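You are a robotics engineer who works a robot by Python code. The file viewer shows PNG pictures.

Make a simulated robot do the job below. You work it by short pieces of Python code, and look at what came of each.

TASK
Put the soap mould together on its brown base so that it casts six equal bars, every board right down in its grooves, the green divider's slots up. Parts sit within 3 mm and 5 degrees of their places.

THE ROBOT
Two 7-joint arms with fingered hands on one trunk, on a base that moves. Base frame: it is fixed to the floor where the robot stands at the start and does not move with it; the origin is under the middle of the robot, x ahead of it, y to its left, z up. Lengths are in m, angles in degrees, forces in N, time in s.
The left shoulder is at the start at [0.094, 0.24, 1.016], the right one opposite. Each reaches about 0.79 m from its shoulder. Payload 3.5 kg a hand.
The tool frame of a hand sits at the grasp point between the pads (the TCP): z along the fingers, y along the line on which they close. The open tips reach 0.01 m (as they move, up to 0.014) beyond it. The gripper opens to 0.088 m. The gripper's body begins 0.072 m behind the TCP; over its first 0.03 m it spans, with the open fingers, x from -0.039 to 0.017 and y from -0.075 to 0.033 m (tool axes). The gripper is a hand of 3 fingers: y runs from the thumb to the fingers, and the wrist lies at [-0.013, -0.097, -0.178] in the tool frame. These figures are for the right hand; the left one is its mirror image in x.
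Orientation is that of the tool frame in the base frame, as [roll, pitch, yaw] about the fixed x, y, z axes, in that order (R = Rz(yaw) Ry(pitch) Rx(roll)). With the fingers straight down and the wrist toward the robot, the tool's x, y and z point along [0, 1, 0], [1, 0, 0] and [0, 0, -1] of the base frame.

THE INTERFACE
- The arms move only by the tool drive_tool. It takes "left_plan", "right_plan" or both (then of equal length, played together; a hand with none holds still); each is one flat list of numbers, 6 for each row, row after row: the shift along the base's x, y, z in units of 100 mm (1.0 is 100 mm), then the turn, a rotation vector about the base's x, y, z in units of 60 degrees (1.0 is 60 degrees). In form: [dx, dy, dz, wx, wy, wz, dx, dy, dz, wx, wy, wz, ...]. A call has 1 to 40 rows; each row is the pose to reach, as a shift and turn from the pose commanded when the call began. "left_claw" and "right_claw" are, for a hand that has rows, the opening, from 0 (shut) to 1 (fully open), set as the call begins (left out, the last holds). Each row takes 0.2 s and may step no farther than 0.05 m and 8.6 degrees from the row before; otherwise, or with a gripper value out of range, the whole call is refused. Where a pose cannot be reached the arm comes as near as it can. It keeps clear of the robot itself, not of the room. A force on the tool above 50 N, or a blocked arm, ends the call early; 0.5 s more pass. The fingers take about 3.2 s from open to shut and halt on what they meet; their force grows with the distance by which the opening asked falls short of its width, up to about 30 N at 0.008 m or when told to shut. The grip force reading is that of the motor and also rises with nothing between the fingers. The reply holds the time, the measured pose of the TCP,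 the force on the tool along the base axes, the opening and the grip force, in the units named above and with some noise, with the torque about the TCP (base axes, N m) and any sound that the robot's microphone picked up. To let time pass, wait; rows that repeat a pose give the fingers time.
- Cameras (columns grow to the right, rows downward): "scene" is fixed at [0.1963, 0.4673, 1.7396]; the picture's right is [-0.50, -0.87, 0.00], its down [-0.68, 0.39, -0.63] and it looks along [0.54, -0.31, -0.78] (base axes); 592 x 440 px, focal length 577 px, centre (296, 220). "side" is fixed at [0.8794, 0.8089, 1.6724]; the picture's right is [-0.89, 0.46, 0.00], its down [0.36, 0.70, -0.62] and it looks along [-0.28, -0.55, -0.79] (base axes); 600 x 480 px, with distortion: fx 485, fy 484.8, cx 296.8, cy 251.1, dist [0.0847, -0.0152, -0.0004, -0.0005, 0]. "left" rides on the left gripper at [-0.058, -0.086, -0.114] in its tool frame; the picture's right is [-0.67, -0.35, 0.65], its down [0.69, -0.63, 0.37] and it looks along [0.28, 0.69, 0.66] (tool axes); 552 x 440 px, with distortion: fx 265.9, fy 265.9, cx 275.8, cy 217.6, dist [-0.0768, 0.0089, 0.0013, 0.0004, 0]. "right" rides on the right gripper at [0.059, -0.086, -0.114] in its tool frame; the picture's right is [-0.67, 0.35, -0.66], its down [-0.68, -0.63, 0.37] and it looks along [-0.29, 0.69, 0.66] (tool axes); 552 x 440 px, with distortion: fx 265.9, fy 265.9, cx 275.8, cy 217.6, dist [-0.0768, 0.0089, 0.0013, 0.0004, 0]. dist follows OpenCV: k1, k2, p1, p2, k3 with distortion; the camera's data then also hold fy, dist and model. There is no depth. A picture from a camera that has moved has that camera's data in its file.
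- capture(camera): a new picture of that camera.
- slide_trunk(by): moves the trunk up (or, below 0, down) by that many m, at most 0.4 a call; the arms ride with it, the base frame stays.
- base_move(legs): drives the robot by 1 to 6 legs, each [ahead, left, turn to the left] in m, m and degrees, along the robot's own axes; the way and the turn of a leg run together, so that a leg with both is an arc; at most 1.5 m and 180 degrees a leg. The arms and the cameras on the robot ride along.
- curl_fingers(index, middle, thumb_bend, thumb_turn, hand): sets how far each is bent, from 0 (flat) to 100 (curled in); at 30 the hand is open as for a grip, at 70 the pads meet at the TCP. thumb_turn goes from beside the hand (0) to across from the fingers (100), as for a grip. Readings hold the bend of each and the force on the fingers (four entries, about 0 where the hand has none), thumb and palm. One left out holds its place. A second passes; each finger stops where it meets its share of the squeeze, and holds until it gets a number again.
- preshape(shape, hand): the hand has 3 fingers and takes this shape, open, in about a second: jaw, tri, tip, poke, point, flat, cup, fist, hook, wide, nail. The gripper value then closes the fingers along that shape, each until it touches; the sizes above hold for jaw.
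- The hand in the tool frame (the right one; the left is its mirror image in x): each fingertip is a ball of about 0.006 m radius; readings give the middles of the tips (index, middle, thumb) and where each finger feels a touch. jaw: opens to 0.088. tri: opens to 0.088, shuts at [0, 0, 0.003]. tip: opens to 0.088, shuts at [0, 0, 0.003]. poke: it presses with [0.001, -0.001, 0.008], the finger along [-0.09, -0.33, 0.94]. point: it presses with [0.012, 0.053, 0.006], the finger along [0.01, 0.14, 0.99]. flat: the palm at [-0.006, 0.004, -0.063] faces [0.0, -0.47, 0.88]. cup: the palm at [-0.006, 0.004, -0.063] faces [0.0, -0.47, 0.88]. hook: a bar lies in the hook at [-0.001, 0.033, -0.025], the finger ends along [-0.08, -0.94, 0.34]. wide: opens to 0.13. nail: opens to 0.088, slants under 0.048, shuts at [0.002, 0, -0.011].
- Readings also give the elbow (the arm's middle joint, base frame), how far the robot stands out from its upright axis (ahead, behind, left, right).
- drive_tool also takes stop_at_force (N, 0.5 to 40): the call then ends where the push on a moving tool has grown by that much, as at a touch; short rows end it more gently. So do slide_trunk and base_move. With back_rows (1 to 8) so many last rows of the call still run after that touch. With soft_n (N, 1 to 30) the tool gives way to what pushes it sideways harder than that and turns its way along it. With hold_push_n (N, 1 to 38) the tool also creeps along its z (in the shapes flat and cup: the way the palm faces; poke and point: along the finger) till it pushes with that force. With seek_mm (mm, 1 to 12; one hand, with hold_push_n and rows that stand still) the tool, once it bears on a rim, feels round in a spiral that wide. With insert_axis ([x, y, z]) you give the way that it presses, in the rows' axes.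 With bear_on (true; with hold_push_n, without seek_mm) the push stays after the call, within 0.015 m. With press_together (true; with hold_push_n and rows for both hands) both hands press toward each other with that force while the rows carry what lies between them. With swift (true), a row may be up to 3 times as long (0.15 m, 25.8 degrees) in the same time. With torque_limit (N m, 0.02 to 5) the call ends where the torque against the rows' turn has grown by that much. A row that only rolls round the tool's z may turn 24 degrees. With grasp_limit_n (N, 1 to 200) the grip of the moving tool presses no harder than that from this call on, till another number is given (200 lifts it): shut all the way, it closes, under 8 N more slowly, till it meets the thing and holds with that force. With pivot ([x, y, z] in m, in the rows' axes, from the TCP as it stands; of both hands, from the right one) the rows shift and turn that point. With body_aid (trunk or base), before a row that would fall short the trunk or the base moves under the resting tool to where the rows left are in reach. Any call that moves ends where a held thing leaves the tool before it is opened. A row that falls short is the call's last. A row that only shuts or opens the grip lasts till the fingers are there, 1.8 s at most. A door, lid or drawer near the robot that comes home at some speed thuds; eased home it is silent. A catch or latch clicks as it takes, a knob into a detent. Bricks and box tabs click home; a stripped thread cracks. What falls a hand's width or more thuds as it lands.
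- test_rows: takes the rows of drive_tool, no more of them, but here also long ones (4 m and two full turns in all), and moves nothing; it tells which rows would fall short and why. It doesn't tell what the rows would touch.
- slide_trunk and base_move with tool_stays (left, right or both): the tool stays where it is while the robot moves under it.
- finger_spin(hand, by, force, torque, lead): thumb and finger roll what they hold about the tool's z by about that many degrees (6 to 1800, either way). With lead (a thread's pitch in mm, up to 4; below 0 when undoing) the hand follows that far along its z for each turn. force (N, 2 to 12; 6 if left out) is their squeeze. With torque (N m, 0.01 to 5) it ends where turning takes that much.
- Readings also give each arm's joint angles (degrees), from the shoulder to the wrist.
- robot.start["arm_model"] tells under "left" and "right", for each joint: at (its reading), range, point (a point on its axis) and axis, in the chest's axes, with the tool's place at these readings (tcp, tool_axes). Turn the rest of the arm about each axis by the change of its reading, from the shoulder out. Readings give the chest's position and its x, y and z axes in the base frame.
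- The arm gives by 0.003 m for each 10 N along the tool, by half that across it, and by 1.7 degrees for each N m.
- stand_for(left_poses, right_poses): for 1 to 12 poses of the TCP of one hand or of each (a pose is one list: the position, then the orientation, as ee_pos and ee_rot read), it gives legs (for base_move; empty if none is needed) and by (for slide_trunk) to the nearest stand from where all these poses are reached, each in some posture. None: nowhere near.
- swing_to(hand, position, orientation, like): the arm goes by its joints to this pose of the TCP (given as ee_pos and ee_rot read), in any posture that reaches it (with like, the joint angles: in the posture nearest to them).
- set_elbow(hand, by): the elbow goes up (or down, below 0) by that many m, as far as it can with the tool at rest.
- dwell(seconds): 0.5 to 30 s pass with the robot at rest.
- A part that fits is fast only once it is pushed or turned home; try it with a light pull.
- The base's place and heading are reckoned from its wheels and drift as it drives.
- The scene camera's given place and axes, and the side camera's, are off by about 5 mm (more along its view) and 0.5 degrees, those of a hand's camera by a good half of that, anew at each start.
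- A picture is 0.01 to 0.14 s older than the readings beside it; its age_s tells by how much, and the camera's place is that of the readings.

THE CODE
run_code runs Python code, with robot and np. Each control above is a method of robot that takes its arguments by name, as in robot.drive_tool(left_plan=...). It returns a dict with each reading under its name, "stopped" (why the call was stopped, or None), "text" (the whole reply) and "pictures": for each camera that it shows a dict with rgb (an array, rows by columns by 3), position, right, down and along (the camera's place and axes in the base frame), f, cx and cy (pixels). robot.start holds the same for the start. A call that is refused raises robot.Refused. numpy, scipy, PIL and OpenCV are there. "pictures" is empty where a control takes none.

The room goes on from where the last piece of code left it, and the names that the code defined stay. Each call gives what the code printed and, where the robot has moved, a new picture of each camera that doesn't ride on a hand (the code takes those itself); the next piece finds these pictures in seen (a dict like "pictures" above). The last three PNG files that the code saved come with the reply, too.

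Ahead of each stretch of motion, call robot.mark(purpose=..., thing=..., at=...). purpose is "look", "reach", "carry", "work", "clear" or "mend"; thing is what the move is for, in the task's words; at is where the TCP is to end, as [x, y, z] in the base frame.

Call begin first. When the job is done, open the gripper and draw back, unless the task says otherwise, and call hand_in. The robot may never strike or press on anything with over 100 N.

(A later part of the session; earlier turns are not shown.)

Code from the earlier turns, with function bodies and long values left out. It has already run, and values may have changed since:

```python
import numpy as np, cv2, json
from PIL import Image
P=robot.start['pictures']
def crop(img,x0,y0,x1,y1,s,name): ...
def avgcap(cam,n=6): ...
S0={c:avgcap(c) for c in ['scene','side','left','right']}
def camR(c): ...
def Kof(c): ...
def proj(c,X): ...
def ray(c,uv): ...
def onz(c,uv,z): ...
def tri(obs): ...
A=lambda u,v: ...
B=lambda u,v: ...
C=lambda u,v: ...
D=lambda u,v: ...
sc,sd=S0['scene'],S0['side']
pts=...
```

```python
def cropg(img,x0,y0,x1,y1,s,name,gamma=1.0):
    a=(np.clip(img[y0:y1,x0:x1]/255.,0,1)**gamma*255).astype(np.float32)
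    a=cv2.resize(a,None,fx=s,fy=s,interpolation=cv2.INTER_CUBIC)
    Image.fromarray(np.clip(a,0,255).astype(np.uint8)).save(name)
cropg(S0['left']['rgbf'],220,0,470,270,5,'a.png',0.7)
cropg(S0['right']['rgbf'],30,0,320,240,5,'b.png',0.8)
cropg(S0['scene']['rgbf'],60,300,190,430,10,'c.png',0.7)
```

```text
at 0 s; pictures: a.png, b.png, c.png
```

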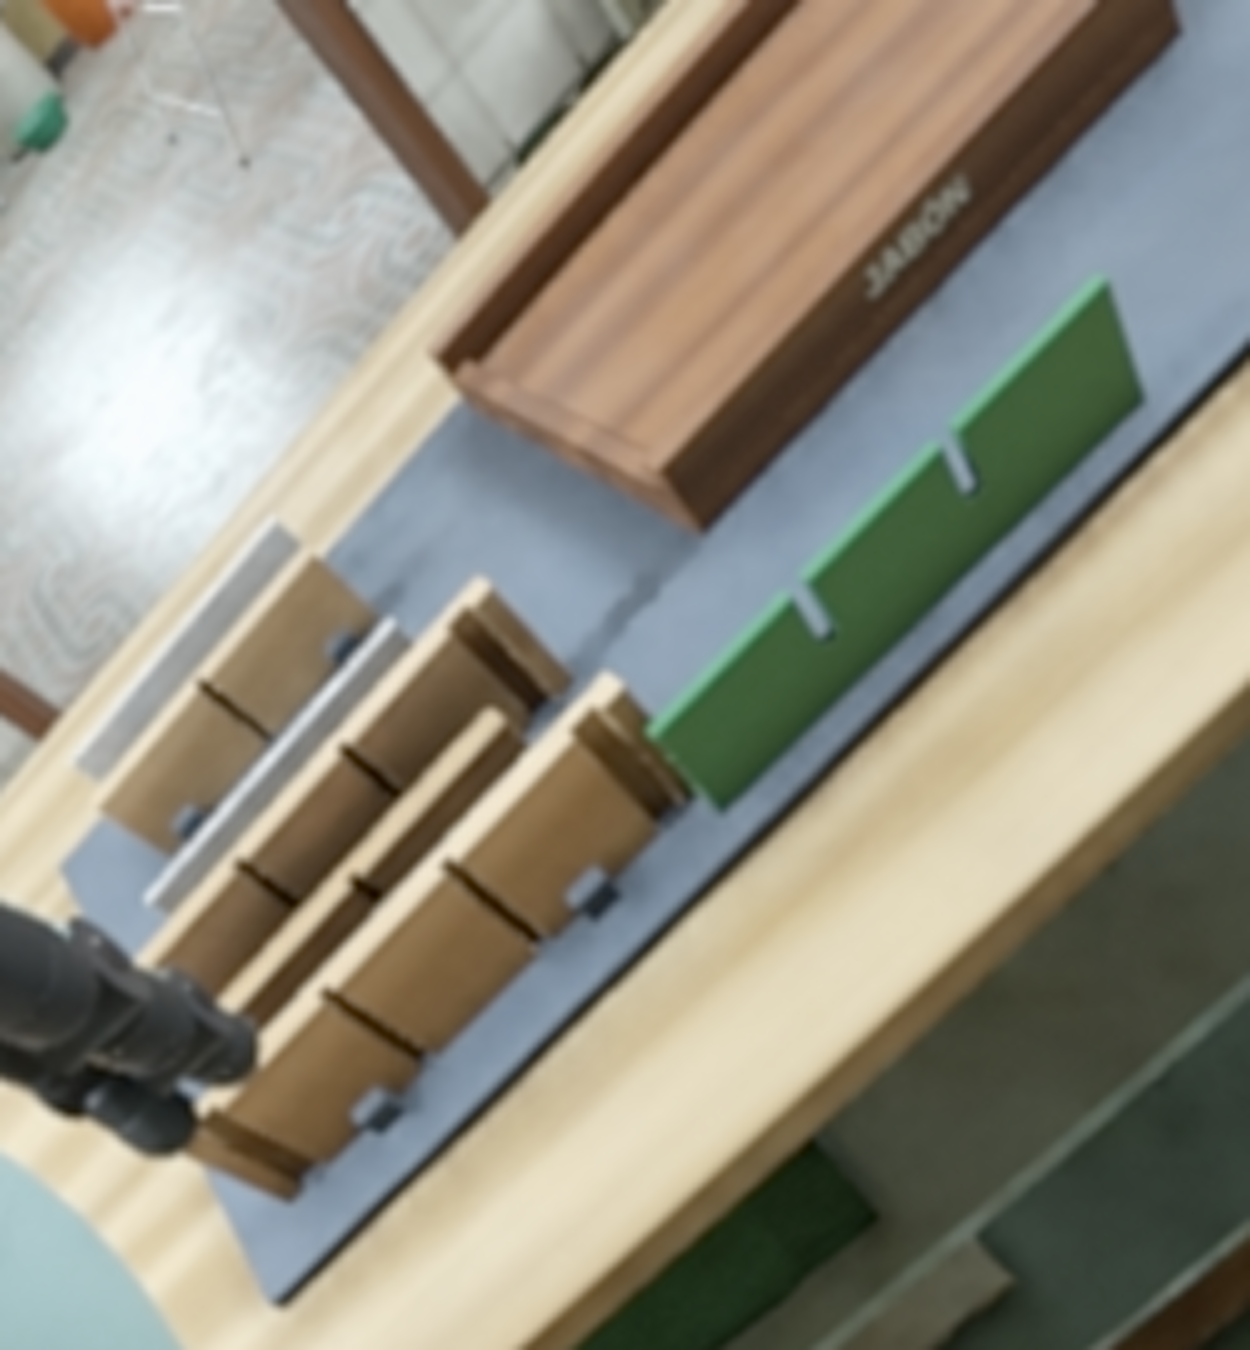

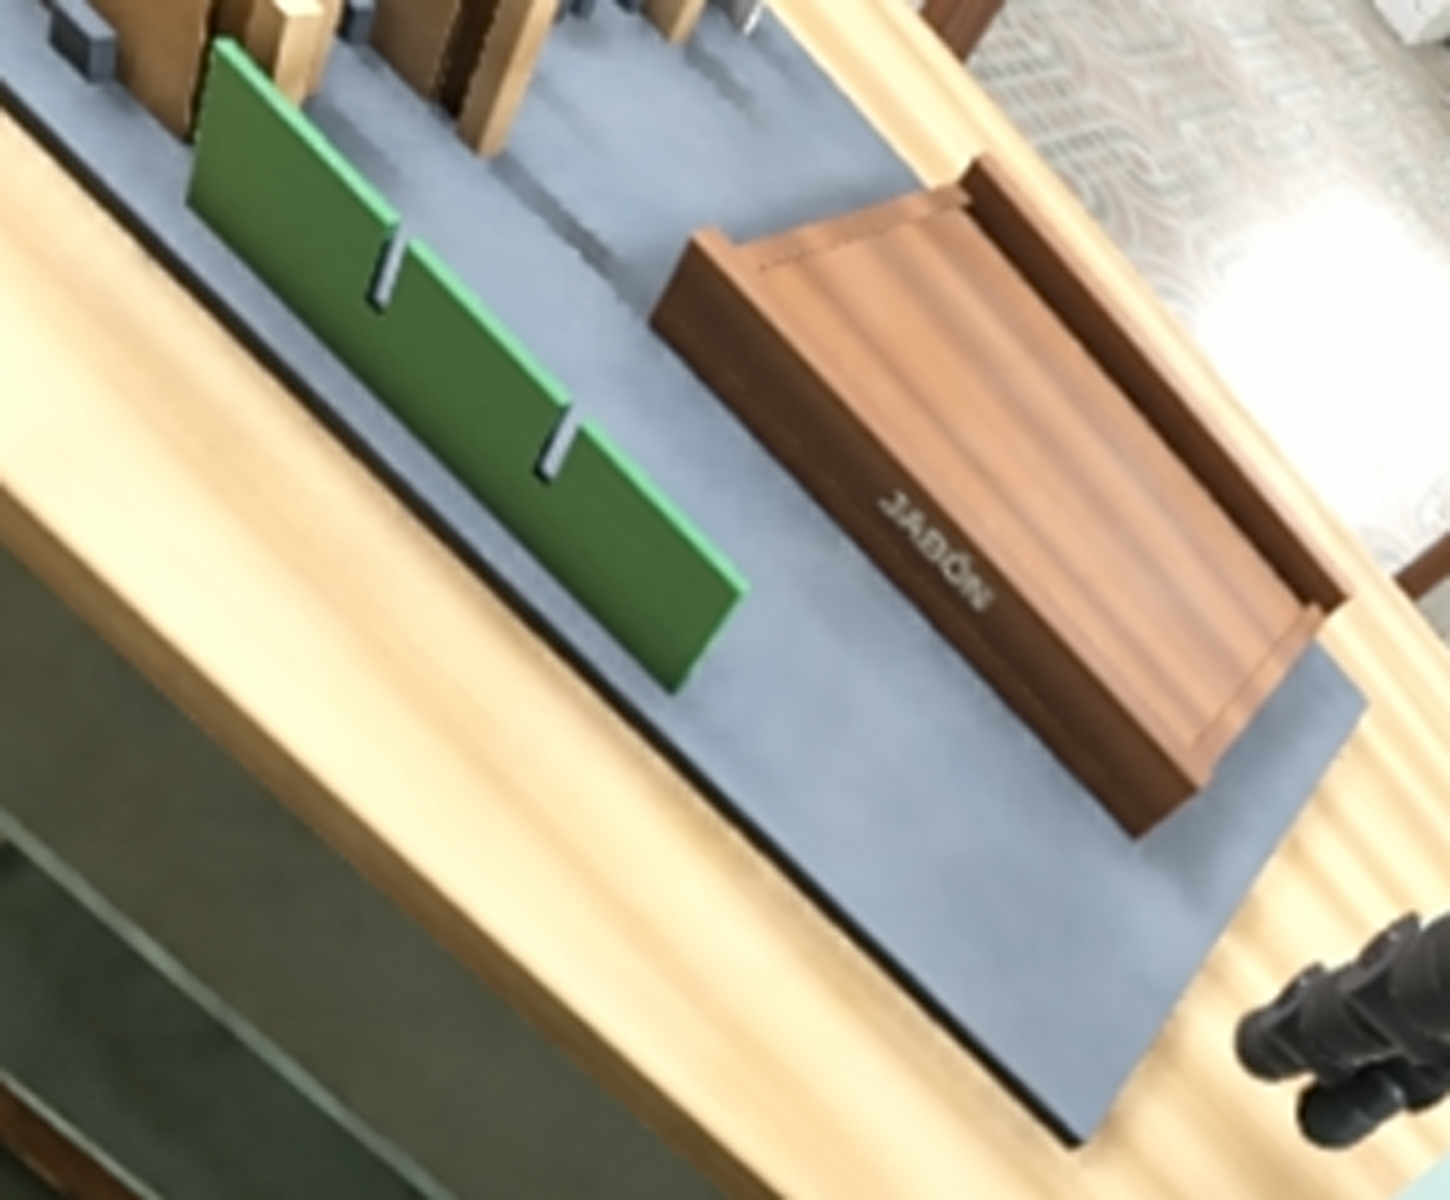

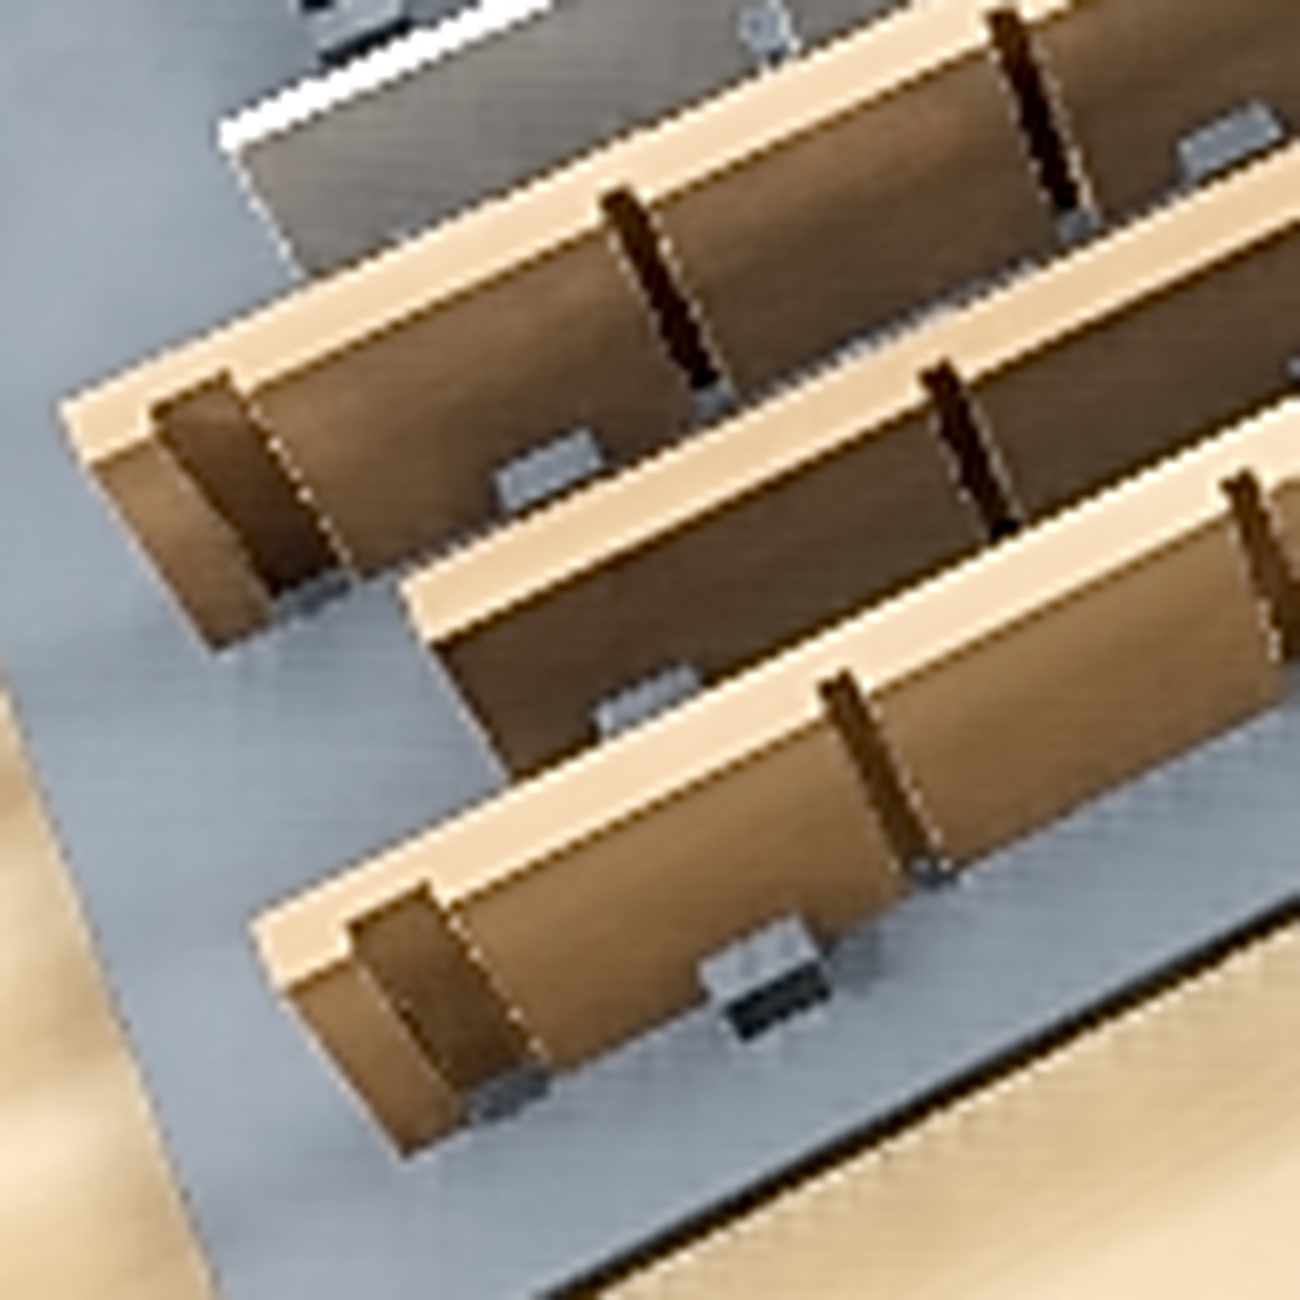

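```python
src=r'''
import numpy as np, cv2
from scipy.spatial.transform import Rotation as Rot
from scipy.optimize import least_squares
from scipy.ndimage import map_coordinates, gaussian_filter
from PIL import Image
def prism_edges(poly,a0,a1,axis):
    # poly: list of 2D pts; extruded along axis (2: z with poly xy ; 0: x with poly yz)
    def P(p,a): return [p[0],p[1],a] if axis==2 else [a,p[0],p[1]]
    E=[];n=len(poly)
    for i in range(n):
        p,q=poly[i],poly[(i+1)%n]
        E+= [(P(p,a0),P(q,a0)),(P(p,a1),P(q,a1)),(P(p,a0),P(p,a1))]
    return E
def grooved(L,T,H,gd,gr):
    poly=[(T/2,-L/2),(T/2,L/2),(-T/2,L/2)]; boxes=[([-T/2+gd,-L/2,0],[T/2,L/2,H])]; last=L/2
    for c,w in sorted(gr,reverse=True):
        poly+=[(-T/2,c+w/2),(-T/2+gd,c+w/2),(-T/2+gd,c-w/2),(-T/2,c-w/2)]
        boxes.append(([-T/2,c+w/2,0],[T/2,last,H])); last=c-w/2
    poly.append((-T/2,-L/2)); boxes.append(([-T/2,-L/2,0],[T/2,last,H]))
    return prism_edges(poly,0,H,2),boxes
def slotted(L,T,H,sl,sd,up):
    z0,z1,zs=(0,H,H-sd) if up else (H,0,sd)
    poly=[(-L/2,z0),(L/2,z0),(L/2,z1)]; boxes=[([-T/2,-L/2,min(z0,zs)],[T/2,L/2,max(z0,zs)])]; last=L/2
    for c,w in sorted(sl,reverse=True):
        poly+=[(c+w/2,z1),(c+w/2,zs),(c-w/2,zs),(c-w/2,z1)]
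        boxes.append(([-T/2,c+w/2,0],[T/2,last,H])); last=c-w/2
    poly.append((-L/2,z1)); boxes.append(([-T/2,-L/2,0],[T/2,last,H]))
    return prism_edges(poly,-T/2,T/2,0),boxes
def shape(kind,p):
    if kind=='L': return grooved(p['LL'],p['LT'],p['LH'],p['gd'],[(p['wy'],p['ww']),(-p['wy'],p['ww']),(p['ny'],p['nw']),(-p['ny'],p['nw'])])
    if kind=='E': return grooved(p['EL'],p['LT'],p['EH'],p['gd'],[(0,p['nw'])])
    if kind=='W': return slotted(p['WL'],p['WT'],p['WH'],[(0,p['sw'])],p['sdw'],False)
    if kind=='G': return slotted(p['GL'],p['WT'],p['WH'],[(p['ny'],p['sw']),(-p['ny'],p['sw'])],p['sd'],True)
    if kind=='M':
        a,b=p['mW']/2,p['mL']/2
        return prism_edges([(a,b),(-a,b),(-a,-b),(a,-b)],-p['mT'],0,2),[([-a,-b,-p['mT']],[a,b,0])]
    if kind=='B':
        a,b=p['bW']/2,p['bL']/2; H=p['bH']; r=a-p['rw']; g=r-p['gw']; e=b-p['ew']; f=p['fH']; gh=p['gH']; eH=p['eH']
        E=[];Bx=[([-a,-b,0],[a,b,gh]),([-g,-e,0],[g,e,f])]
        for s in (1,-1):
            E+=[([s*a,-b,0],[s*a,b,0]),([s*a,-b,H],[s*a,b,H]),([s*r,-b,H],[s*r,b,H]),([s*g,-e,f],[s*g,e,f]),([s*r,-e,gh],[s*r,e,gh]),([s*g,-e,gh],[s*g,e,gh])]
            E+=[([-a,s*b,0],[a,s*b,0]),([-r,s*b,eH],[r,s*b,eH])]
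            Bx.append(([min(s*a,s*r),-b,0],[max(s*a,s*r),b,H])); Bx.append(([-a,min(s*b,s*e),0],[a,max(s*b,s*e),eH]))
            for t in (1,-1):
                E+=[([s*a,t*b,0],[s*a,t*b,H]),([s*a,t*b,H],[s*r,t*b,H]),([s*r,t*b,H],[s*r,t*b,eH]),([s*r,t*b,eH],[s*r,t*e,eH]),([s*r,t*e,eH],[s*g,t*e,eH]),([s*r,t*e,gh],[s*g,t*e,gh])]
        return E,Bx
def poseRt(p,o):
    R=Rot.from_euler('xyz',[p[o+'.rx'],p[o+'.ry'],p[o+'.rz']]).as_matrix()
    return R,np.array([p[o+'.x'],p[o+'.y'],p['zm']+p[o+'.z']])
def setpose(p,o,x,y,z=0,rz=0,rx=0,ry=0):
    for k,v in zip(['x','y','z','rz','rx','ry'],[x,y,z,rz,rx,ry]): p[o+'.'+k]=float(v)
def setRt(p,o,R,t):
    e=Rot.from_matrix(R).as_euler('xyz'); setpose(p,o,t[0],t[1],t[2]-p['zm'],e[2],e[0],e[1])
def camR(c):
    M=np.array([c['right'],c['down'],c['along']]); U,_,Vt=np.linalg.svd(M); return U@Vt
SIX=['x','y','z','rx','ry','rz']
def campose(p,v):
    c=v['pic']
    if '_R' not in v: v['_R']=camR(c)
    R=v['_R']; t=np.array(c['position'],float)
    d=np.array([p.get('cam_'+v['cam']+'.'+k,0)+p.get('v_'+v['id']+'.'+k,0) for k in SIX])
    t=t+R.T@d[:3]; R=Rot.from_rotvec(d[3:]).as_matrix().T@R
    if v.get('frame'):
        f=v['frame']; Rf=Rot.from_euler('z',p[f+'.rz']).as_matrix(); c0=np.array([0.8,0.25,0])
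        t=Rf@(t-c0)+c0+np.array([p[f+'.x'],p[f+'.y'],0]); R=R@Rf.T
    return R,t
def projv(p,v,X,Rt=None):
    R,t=Rt if Rt is not None else campose(p,v); c=v['pic']; Y=(np.atleast_2d(X)-t)@R.T
    d=c.get('dist',np.zeros(5)); z=np.maximum(Y[:,2],1e-3); x=Y[:,0]/z; y=Y[:,1]/z; r2=x*x+y*y
    k=1+d[0]*r2+d[1]*r2**2+d[4]*r2**3
    xd=x*k+2*d[2]*x*y+d[3]*(r2+2*x*x); yd=y*k+d[2]*(r2+2*y*y)+2*d[3]*x*y
    uv=np.c_[c['f']*xd+c['cx'],c.get('fy',c['f'])*yd+c['cy']]
    uv[(Y[:,2]<0.02)|(r2>3.5)]=-999
    return uv
def visible(p,objs,X,cpos,sh):
    vis=np.ones(len(X),bool)
    for o in objs:
        R,t=poseRt(p,o); Xl=(X-t)@R; cl=(cpos-t)@R; d=cl-Xl; d[np.abs(d)<1e-9]=1e-9
        for lo,hi in sh[o[0]][1]:
            lo=np.array(lo)+1e-4; hi=np.array(hi)-1e-4
            t1=(lo-Xl)/d; t2=(hi-Xl)/d; tn=np.minimum(t1,t2).max(1); tf=np.maximum(t1,t2).min(1)
            vis&=~((tf>np.maximum(tn,0))&(tn<1))
    return vis
def shapes(p): 
    out={}
    for k in 'LEWGMB':
        E,Bx=shape(k,p); out[k]=(np.array(E,float),Bx)
    return out
def samples(p,v,steppx=3.0):
    sh=shapes(p); Rt=campose(p,v); rows=[]
    for oi,o in enumerate(v['objs']):
        R,t=poseRt(p,o); E=sh[o[0]][0]@R.T+t
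        for ei,(a,b) in enumerate(E):
            ss=np.linspace(0,1,41); X=a+np.outer(ss,b-a); uv=projv(p,v,X,Rt)
            ok=(uv[:,0]>-60)&(uv[:,0]<660)&(uv[:,1]>-60)&(uv[:,1]<540); dl=np.linalg.norm(np.diff(uv,axis=0),axis=1)*(ok[1:]&ok[:-1])
            cum=np.r_[0,np.cumsum(dl+1e-9)]; Lp=cum[-1]
            if Lp<2.5: continue
            n=max(1,int((Lp-2)/steppx)); q=1+(np.arange(n)+.5)/n*(Lp-2); s=np.interp(q,cum,ss)
            u=(b-a)/np.linalg.norm(b-a)
            for si in s: rows.append([oi,ei,si,*(a+si*(b-a)),*u])
    A=np.array(rows); X=A[:,3:6]; uv=projv(p,v,X,Rt); tg=projv(p,v,X+A[:,6:9]*1e-4,Rt)-uv; tg/=np.linalg.norm(tg,axis=1)[:,None]+1e-12
    h,w=v['pic']['rgb'].shape[:2]
    ok=visible(p,v['objs'],X,Rt[1],sh)&(uv[:,0]>4)&(uv[:,0]<w-5)&(uv[:,1]>4)&(uv[:,1]<h-5)
    if v.get('mask') is not None:
        ok&=~v['mask'][np.clip(uv[:,1].round().astype(int),0,h-1),np.clip(uv[:,0].round().astype(int),0,w-1)]
    return A[ok],uv[ok],np.c_[-tg[ok,1],tg[ok,0]]
def measure(p,v,rad=3.0,minsep=1.8,thr=5):
    A,uv,n=samples(p,v)
    Ad,uvd,nd=samples(p,v,0.8)
    if '_img' not in v:
        im=v['pic'].get('rgbf',v['pic']['rgb']).astype(float)
        im=255*(im/255)**v.get('gam',1.0)
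        v['_img']=gaussian_filter(im,(0.5,0.5,0))
    im=v['_img']; ts=np.arange(-rad-0.75,rad+0.76,0.25); tg=np.c_[n[:,1],-n[:,0]]
    prof=0
    for o in (-1,0,1):
        Q=uv[:,None,:]+ts[None,:,None]*n[:,None,:]+o*tg[:,None,:]
        prof=prof+np.stack([map_coordinates(im[...,c],[Q[...,1],Q[...,0]],order=3,mode='nearest') for c in range(3)],-1)/3
    g=np.linalg.norm(prof[:,4:]-prof[:,:-4],axis=2)/np.sqrt(3); tt=ts[2:-2]
    out=[]
    for i in range(len(A)):
        d=uvd-uv[i]; other=((Ad[:,0]!=A[i,0])|(Ad[:,1]!=A[i,1]))&(np.abs(d@tg[i])<0.7)
        dn=d[other]@n[i]; dn=dn[np.abs(dn)>0.05]
        if len(dn) and np.abs(dn).min()<minsep: continue
        hi=min([rad]+list(dn[dn>0]/2)); lo=max([-rad]+list(dn[dn<0]/2))
        gi=g[i]; k=np.where((gi[1:-1]>=gi[:-2])&(gi[1:-1]>gi[2:])&(tt[1:-1]>=lo)&(tt[1:-1]<=hi)&(gi[1:-1]>thr))[0]+1
        if not len(k): continue
        k=k[np.argmax(gi[k]*np.exp(-0.5*(tt[k]/rad)**2))]
        den=gi[k-1]-2*gi[k]+gi[k+1]; t0=tt[k]+0.25*0.5*(gi[k-1]-gi[k+1])/den
        out.append([A[i,0],A[i,1],A[i,2],*(uv[i]+t0*n[i]),*n[i],min(1,gi[k]/15)])
    return np.array(out)
def resid(p,v,M,sh):
    X=np.zeros((len(M),3))
    for oi,o in enumerate(v['objs']):
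        m=M[:,0]==oi
        if not m.any(): continue
        R,t=poseRt(p,o); E=sh[o[0]][0][M[m,1].astype(int)]; X[m]=(E[:,0]+M[m,2:3]*(E[:,1]-E[:,0]))@R.T+t
    return ((projv(p,v,X)-M[:,3:5])*M[:,5:7]).sum(1)
def fit(p,views,free,rads=(3,2,1.5),extra=None,verbose=True,sig=0.7):
    # free: dict name->(mean or None,sigma)
    names=list(free); mu=np.array([p.get(k,0) if free[k][0] is None else free[k][0] for k in names]); sg=np.array([free[k][1] for k in names])
    p=dict(p)
    for rad in rads:
        Ms=[measure(p,v,rad) for v in views]
        def f(x):
            q=dict(p); q.update(zip(names,x*1e-3)); sh=shapes(q); r=[]
            for v,M in zip(views,Ms):
                if len(M)==0: continue
                e=resid(q,v,M,sh); c=0.5 if rad<=2 else rad/3
                r.append(np.sign(e)*c*np.sqrt(np.log1p((e/c)**2))*M[:,7]/sig*v.get('w',1))
            r.append((x*1e-3-mu)/sg)
            if extra: r.append(extra(q))
            return np.concatenate(r)
        def J(x):
            f0=f(x); return np.stack([(f(x+0.002*np.eye(len(x))[i])-f0)/0.002 for i in range(len(x))],1)
        s=least_squares(f,np.array([p.get(k,0) for k in names])*1e3,J,method='lm',max_nfev=8)
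        p.update(zip(names,s.x*1e-3))
    sd=dict(zip(names,np.sqrt(np.diag(np.linalg.inv(s.jac.T@s.jac)))*1e-3))
    sh=shapes(p)
    for v,M in zip(views,Ms):
        v['_M']=M
        if verbose and len(M): e=resid(p,v,M,sh); print(v['id'],len(M),'med|e| %.2f'%np.median(np.abs(e)),end='; ')
    if verbose: print()
    return p,sd
def overlay(p,v,name,box=None,s=3,gamma=0.8,pts=None):
    im=v['pic'].get('rgbf',v['pic']['rgb']).astype(float); h,w=im.shape[:2]; x0,y0,x1,y1=box or (0,0,w,h)
    a=cv2.resize((np.clip(im[y0:y1,x0:x1]/255,0,1)**gamma*255).astype(np.float32),None,fx=s,fy=s,interpolation=cv2.INTER_CUBIC); a=np.clip(a,0,255).astype(np.uint8).copy()
    A,uv,n=samples(p,v,max(1.0,5/s))
    for u in uv: cv2.circle(a,(int(round((u[0]-x0+.5)*s-.5)),int(round((u[1]-y0+.5)*s-.5))),1,(255,0,255),-1)
    if pts is not None:
        for u in projv(p,v,np.array(pts)): cv2.circle(a,(int(round((u[0]-x0+.5)*s-.5)),int(round((u[1]-y0+.5)*s-.5))),4,(255,255,0),1)
    Image.fromarray(a).save(name)
'''
open('vm.py','w').write(src); exec(src)
p=dict(zm=0.858,LL=0.240,LT=0.012,LH=0.066,gd=0.005,wy=0.101,ww=0.014,ny=0.032,nw=0.007,EL=0.169,EH=0.055,WL=0.169,WT=0.005,WH=0.055,sw=0.007,sd=0.028,sdw=0.028,GL=0.198,
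 mW=0.36,mL=0.66,mT=0.004,bW=0.21,bL=0.26,bH=0.043,rw=0.012,gw=0.014,ew=0.01,fH=0.025,gH=0.013,eH=0.027)
setpose(p,'M',0.78,0.268,rz=0.005); setpose(p,'B',0.837,0.1205,rz=0.01)
for o,x in [('L1',0.634),('E1',0.683),('L2',0.7315),('W1',0.779),('E2',0.876),('W2',0.9245)]: setpose(p,o,x,0.447,rz=0.005)
setpose(p,'G',0.613,0.232,rz=0.005)
objs0=['M','B','L1','E1','L2','W1','E2','W2','G']
V0={c:dict(id=c+'0',cam=c,pic=S0[c],objs=objs0) for c in S0}
# point-based start
LA=lambda u,v:(220+(u+.5)/5-.5,0+(v+.5)/5-.5)
RB=lambda u,v:(30+(u+.5)/5-.5,0+(v+.5)/5-.5)
def corner(p,o,sx,sy,sz):
    k=o[0]; d={'L':('LT','LL','LH'),'E':('LT','EL','EH'),'W':('WT','WL','WH'),'G':('WT','GL','WH'),'B':('bW','bL','bH'),'M':('mW','mL','mT')}[k]
    R,t=poseRt(p,o); return R@np.array([sx*p[d[0]]/2,sy*p[d[1]]/2,sz*p[d[2]]])+t
obs=[]
def ob(o,s,**kw):
    for c,uv in kw.items(): obs.append((o,s,c,uv))
ob('B',(-1,1,1),scene=B(358,683),side=D(806,577),left=LA(661,480),right=RB(694,235))
ob('B',(-1,1,0),scene=B(362,750),side=D(815,640),left=LA(704,533),right=RB(649,322))
ob('B',(-1,-1,1),scene=B(964,397),side=D(576,162),right=RB(1200,790))
ob('B',(-1,-1,0),scene=B(955,465),right=RB(1137,842),left=LA(1183,32))
ob('B',(1,-1,1),scene=B(671,63),side=D(92,320),right=RB(1355,590))
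ob('B',(1,1,1),scene=B(101,300),side=D(265,795),left=LA(428,352),right=RB(988,153))
ob('M',(1,-1,0),scene=B(750,70),side=D(56,326),right=RB(1368,705))
ob('M',(-1,-1,0),side=D(808,74),right=RB(1082,1142))
ob('M',(-1,1,0),side=C(1265,785),left=LA(277,1298))
ob('M',(1,1,0),scene=A(33,408),left=LA(60,868))
ob('G',(-1,-1,1),scene=B(817,772),left=LA(1108,283),right=RB(743,594))
ob('G',(-1,-1,0),scene=B(810,856),left=LA(1146,398),right=RB(673,697))
ob('G',(-1,1,0),scene=B(302,1116),left=LA(722,815),right=RB(186,203))
ob('G',(-1,1,1),scene=B(286,1036),left=LA(653,742),right=RB(216,42))
ob('L1',(-1,1,1),scene=A(343,1045),side=C(1165,660)); ob('L1',(1,1,1),scene=A(327,1015),side=C(1133,678)); ob('L1',(1,-1,1),scene=A(1062,645),side=C(797,148),left=LA(606,670))
ob('L1',(-1,1,0),scene=A(403,1130),left=LA(292,1203),side=C(1145,747))
ob('E1',(1,1,1),scene=A(402,843),side=C(948,668)); ob('E1',(1,-1,1),scene=A(903,598),side=C(723,283),left=LA(490,705))
ob('L2',(1,1,1),scene=A(230,753),side=C(870,815)); ob('L2',(1,-1,1),scene=A(935,424),side=C(561,245),left=LA(478,575))
ob('W1',(0,1,1),scene=A(311,616),side=C(703,793)); ob('W1',(0,-1,1),scene=A(794,400),side=C(496,383),left=LA(390,619))
ob('E2',(1,1,1),scene=A(220,394),side=C(397,950)); ob('E2',(1,-1,1),scene=A(682,199),side=C(218,503))
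ob('W2',(0,1,1),scene=A(187,308),side=C(260,1020)); ob('W2',(0,-1,1),scene=A(638,122),side=C(97,561),left=LA(274,518))
free={}
for c in ['scene','side']:
    for k,s in zip(SIX,[.004,.004,.007,.007,.007,.007]): free['cam_%s.%s'%(c,k)]=(0,s)
for c in ['left','right']:
    for k,s in zip(SIX,[.0025,.0025,.004,.004,.004,.004]): free['cam_%s.%s'%(c,k)]=(0,s)
camfree=dict(free)
for o in objs0:
    for k,s in [('x',.02),('y',.02),('rz',.05)]: free[o+'.'+k]=(None,s)
for k in ['zm','LL','LH','EL','EH','WL','WH','GL','mW','mL','bW','bL','bH']: free[k]=(None,.02)
names=list(free); mu=np.array([p.get(k,0) for k in names]); sg=np.array([free[k][1] for k in names])
def f(x):
    q=dict(p); q.update(zip(names,x))
    return np.r_[np.concatenate([projv(q,V0[c],corner(q,o,*s))[0]-uv for o,s,c,uv in obs])/0.5,(x-mu)/sg]
s=least_squares(f,mu,x_scale=sg); p.update(zip(names,s.x))
print(np.abs(s.fun[:2*len(obs)]*.5).max(), np.std(s.fun[:2*len(obs)]*.5))
print({k:round(v,4) for k,v in zip(names,s.x)})
overlay(p,V0['side'],'a.png',(70,150,320,340),5); overlay(p,V0['scene'],'b.png',(180,130,400,360),5); overlay(p,V0['scene'],'c.png',(20,190,280,440),5)
```

```text
1.71777512705917 0.3534317190723626
{'cam_scene.x': np.float64(-0.0017), 'cam_scene.y': np.float64(-0.0023), 'cam_scene.z': np.float64(0.0048), 'cam_scene.rx': np.float64(0.0053), 'cam_scene.ry': np.float64(0.0014), 'cam_scene.rz': np.float64(0.0048), 'cam_side.x': np.float64(-0.002), 'cam_side.y': np.float64(0.0022), 'cam_side.z': np.float64(0.0007), 'cam_side.rx': np.float64(-0.0003), 'cam_side.ry': np.float64(0.0025), 'cam_side.rz': np.float64(-0.004), 'cam_left.x': np.float64(0.001), 'cam_left.y': np.float64(-0.0006), 'cam_left.z': np.float64(-0.0029), 'cam_left.rx': np.float64(-0.0053), 'cam_left.ry': np.float64(0.004), 'cam_left.rz':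 np.float64(0.0047), 'cam_right.x': np.float64(-0.0013), 'cam_right.y': np.float64(0.0004), 'cam_right.z': np.float64(-0.0045), 'cam_right.rx': np.float64(-0.0019), 'cam_right.ry': np.float64(-0.0014), 'cam_right.rz': np.float64(-0.008), 'M.x': np.float64(0.7826), 'M.y': np.float64(0.2674), 'M.rz': np.float64(0.0068), 'B.x': np.float64(0.8408), 'B.y': np.float64(0.1206), 'B.rz': np.float64(0.0071), 'L1.x': np.float64(0.6385), 'L1.y': np.float64(0.4461), 'L1.rz': np.float64(0.006), 'E1.x': np.float64(0.6866), 'E1.y': np.float64(0.4464), 'E1.rz': np.float64(0.0084), 'L2.x': np.float64(0.7349), 'L2.y': np.float64(0.4467), 'L2.rz': np.float64(0.0065), 'W1.x': np.float64(0.7829), 'W1.y': np.float64(0.447), 'W1.rz': np.float64(0.0074), 'E2.x': np.float64(0.8784), 'E2.y': np.float64(0.4476), 'E2.rz': np.float64(0.0037), 'W2.x': np.float64(0.927), 'W2.y': np.float64(0.4481), 'W2.rz': np.float64(0.0032), 'G.x': np.float64(0.6198), 'G.y': np.float64(0.2338), 'G.rz': np.float64(-0.0085), 'zm': np.float64(0.8621), 'LL': np.float64(0.2379), 'LH': np.float64(0.0675), 'EL': np.float64(0.1684), 'EH': np.float64(0.0555), 'WL': np.float64(0.1676), 'WH': np.float64(0.0548), 'GL': np.float64(0.1984), 'mW': np.float64(0.3573), 'mL': np.float64(0.6568), 'bW': np.float64(0.2106), 'bL': np.float64(0.2604), 'bH': np.float64(0.0416)}
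at 0 s; pictures: a.png, b.png, c.png
```

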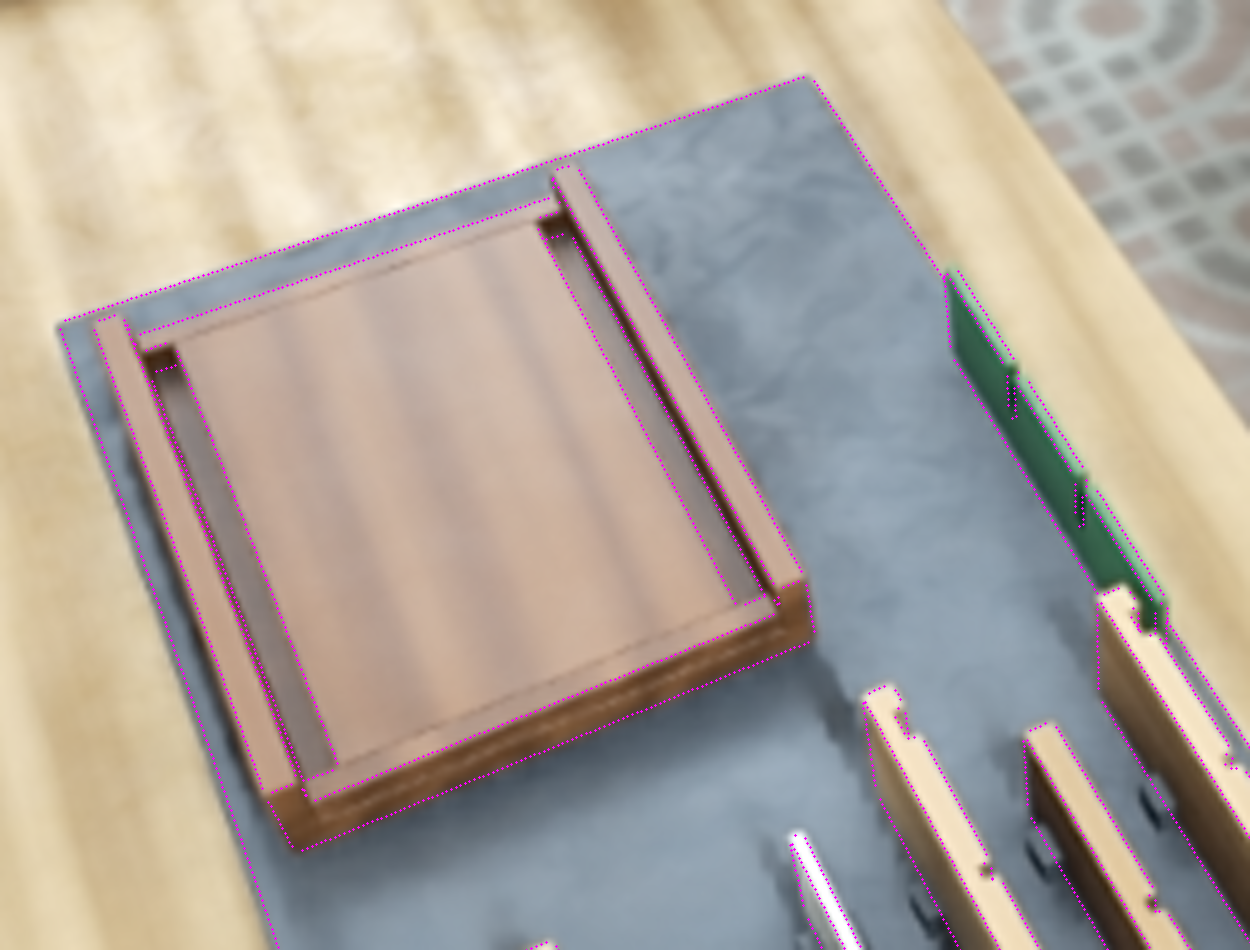

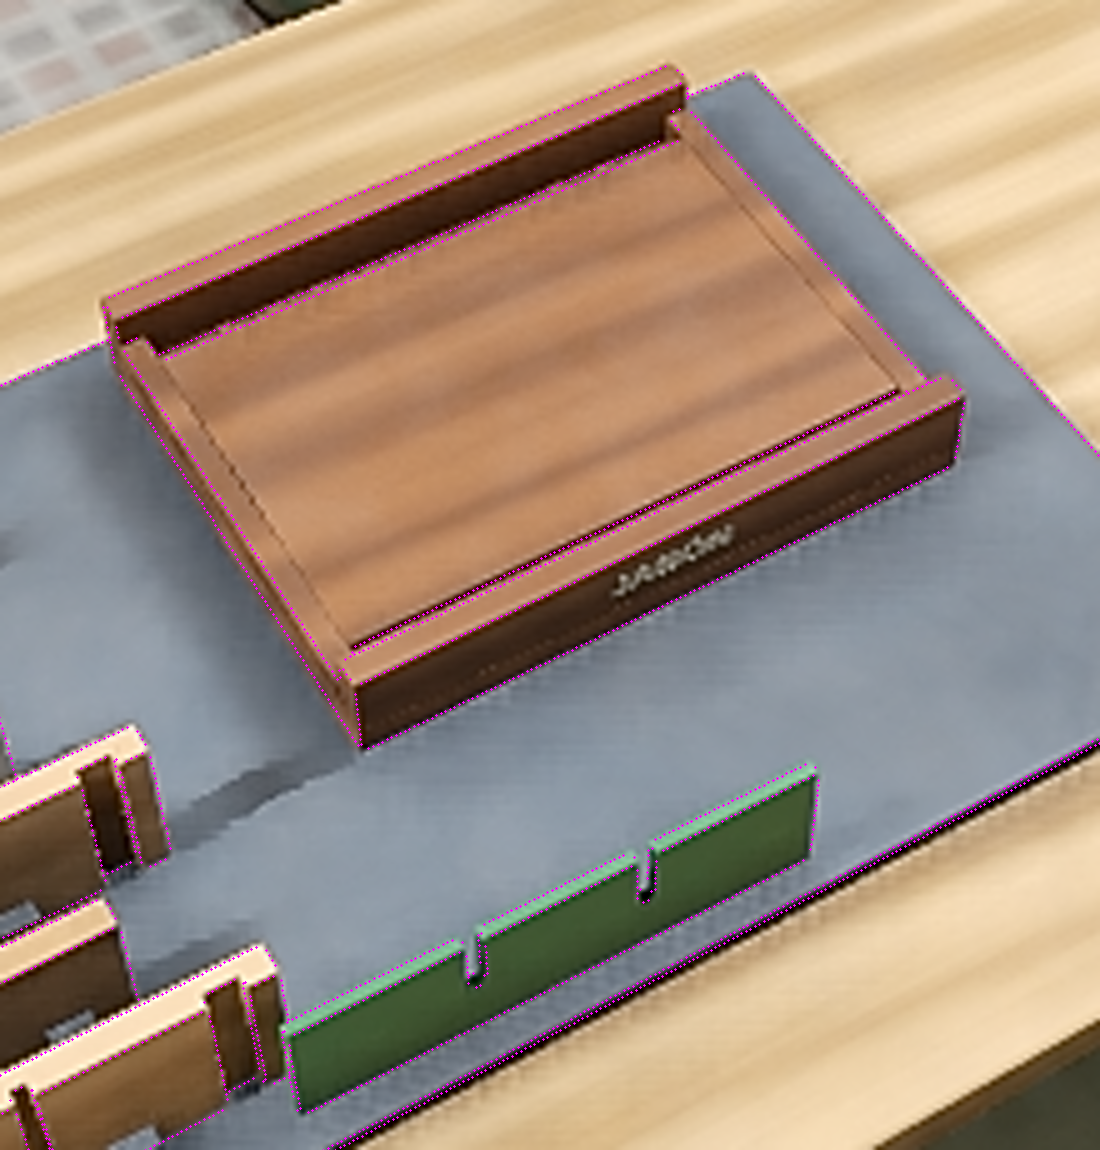

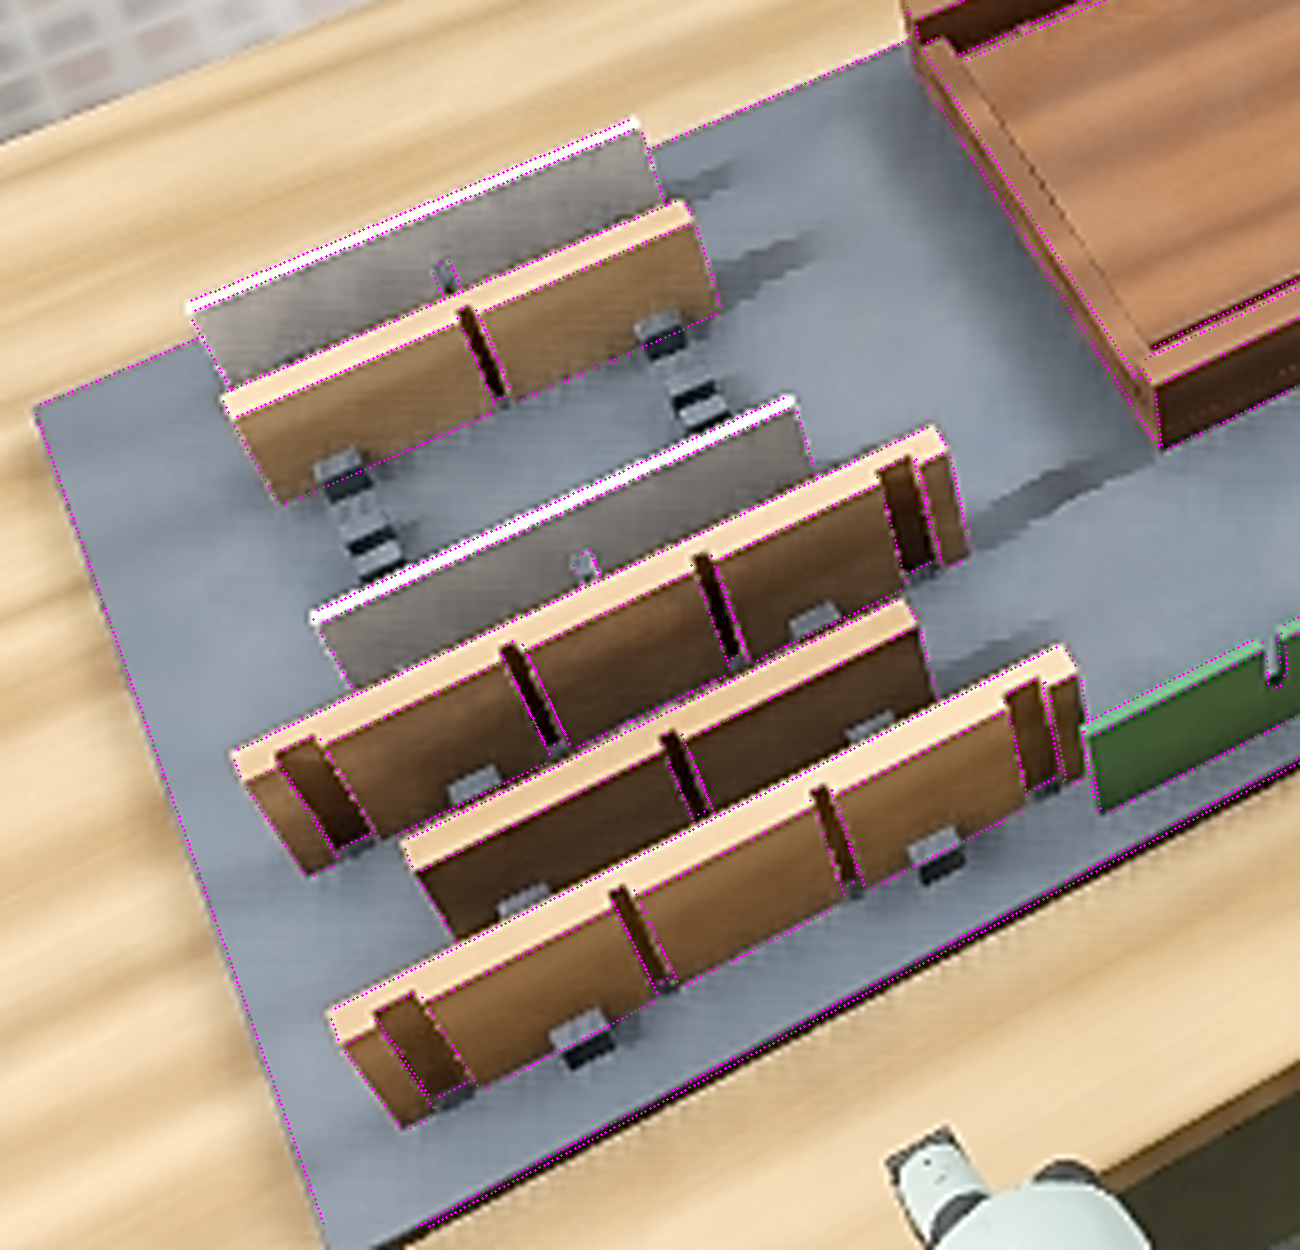

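```python
def polymask(polys,shape=(440,552),dil=5):
    m=np.zeros(shape,np.uint8)
    for q in polys: cv2.fillPoly(m,[np.array(q).round().astype(np.int32)],1)
    return cv2.dilate(m,np.ones((dil,dil),np.uint8))>0
handL=np.array([(0,425),(60,450),(85,475),(200,390),(300,345),(380,330),(420,350),(480,368),(545,410),(543,435),(515,462),(490,462),(395,425),(450,460),(520,540),(560,600),(630,625),(685,690),(682,735),(650,742),(570,710),(500,662),(440,640),(320,580),(190,760),(160,880),(0,880)])/2
handR=np.array([(1104,400),(1010,430),(975,460),(830,360),(720,328),(680,345),(610,368),(552,410),(555,432),(585,462),(605,458),(690,424),(620,460),(570,540),(545,585),(460,635),(412,690),(420,725),(445,728),(520,698),(585,652),(640,625),(760,570),(875,750),(900,880),(1104,880)])/2
V0['left']['mask']=polymask([handL]); V0['right']['mask']=polymask([handR])
V0['scene']['mask']=polymask([[(195,420),(212,412),(252,430),(252,440),(200,440)]],(440,592))
dims=['LL','LT','LH','gd','wy','ww','ny','nw','EL','EH','WL','WT','WH','sw','sd','GL','mW','mL','mT','bW','bL','bH','rw','gw','ew','fH','gH','eH']
fr=dict(camfree)
for o in objs0:
    for k,s in [('x',.02),('y',.02),('rz',.05)]: fr[o+'.'+k]=(None,s)
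for k in dims: fr[k]=(None,.003)
fr['zm']=(None,.02)
import time; t0=time.time()
p1,sd1=fit(p,list(V0.values()),fr,rads=(2,1.5))
def show(p,sd,keys=None):
    print('  '.join('%s=%.2f(%.2f)'%(k,p[k]*1e3,sd[k]*1e3) for k in (keys or sd)))
show(p1,sd1); print(time.time()-t0)
overlay(p1,V0['left'],'a.png',(220,0,470,270),5); overlay(p1,V0['right'],'b.png',(30,0,320,240),5)
```

```text
scene0 1248 med|e| 0.08; side0 1148 med|e| 0.09; left0 654 med|e| 0.18; right0 563 med|e| 0.08; 
cam_scene.x=1.09(2.02)  cam_scene.y=0.65(1.89)  cam_scene.z=5.86(2.56)  cam_scene.rx=9.44(1.34)  cam_scene.ry=-1.50(1.88)  cam_scene.rz=6.31(1.87)  cam_side.x=0.65(2.41)  cam_side.y=1.92(2.22)  cam_side.z=2.55(2.88)  cam_side.rx=-1.04(1.29)  cam_side.ry=-1.79(1.81)  cam_side.rz=-0.66(2.02)  cam_left.x=0.17(1.74)  cam_left.y=-1.18(1.63)  cam_left.z=-0.28(2.11)  cam_left.rx=-3.58(1.85)  cam_left.ry=5.49(1.72)  cam_left.rz=4.00(1.62)  cam_right.x=-0.49(1.70)  cam_right.y=-0.84(1.77)  cam_right.z=-3.90(2.23)  cam_right.rx=-2.27(1.91)  cam_right.ry=-2.45(1.51)  cam_right.rz=-5.24(1.70)  M.x=785.69(2.15)  M.y=267.51(1.84)  M.rz=6.39(2.35)  B.x=842.06(2.29)  B.y=120.89(1.93)  B.rz=5.36(2.45)  L1.x=640.23(1.92)  L1.y=445.86(1.74)  L1.rz=6.11(2.56)  E1.x=688.20(1.98)  E1.y=446.11(1.79)  E1.rz=5.73(3.31)  L2.x=736.26(2.03)  L2.y=446.54(1.81)  L2.rz=6.40(2.65)  W1.x=784.17(2.11)  W1.y=446.79(1.89)  W1.rz=6.17(3.21)  E2.x=880.16(2.27)  E2.y=447.48(1.97)  E2.rz=5.25(3.21)  W2.x=928.17(2.36)  W2.y=448.12(2.06)  W2.rz=6.11(3.34)  G.x=620.80(1.94)  G.y=233.94(1.68)  G.rz=-9.06(2.59)  LL=236.96(0.72)  LT=12.36(0.10)  LH=66.89(0.30)  gd=5.09(0.24)  wy=101.26(0.34)  ww=12.89(0.37)  ny=32.46(0.17)  nw=5.16(0.36)  EL=167.35(0.62)  EH=54.95(0.29)  WL=167.32(0.73)  WT=5.34(0.12)  WH=54.83(0.24)  sw=7.05(0.41)  sd=28.28(0.88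)  GL=197.84(0.77)  mW=358.61(1.04)  mL=658.13(1.80)  mT=4.00(3.00)  bW=211.91(0.64)  bL=261.33(0.77)  bH=42.09(0.22)  rw=13.15(0.18)  gw=13.82(0.22)  ew=11.10(0.58)  fH=27.32(0.29)  gH=13.93(1.36)  eH=27.07(0.35)  zm=863.32(2.27)
5.761975526809692
at 0 s; pictures: a.png, b.png
```

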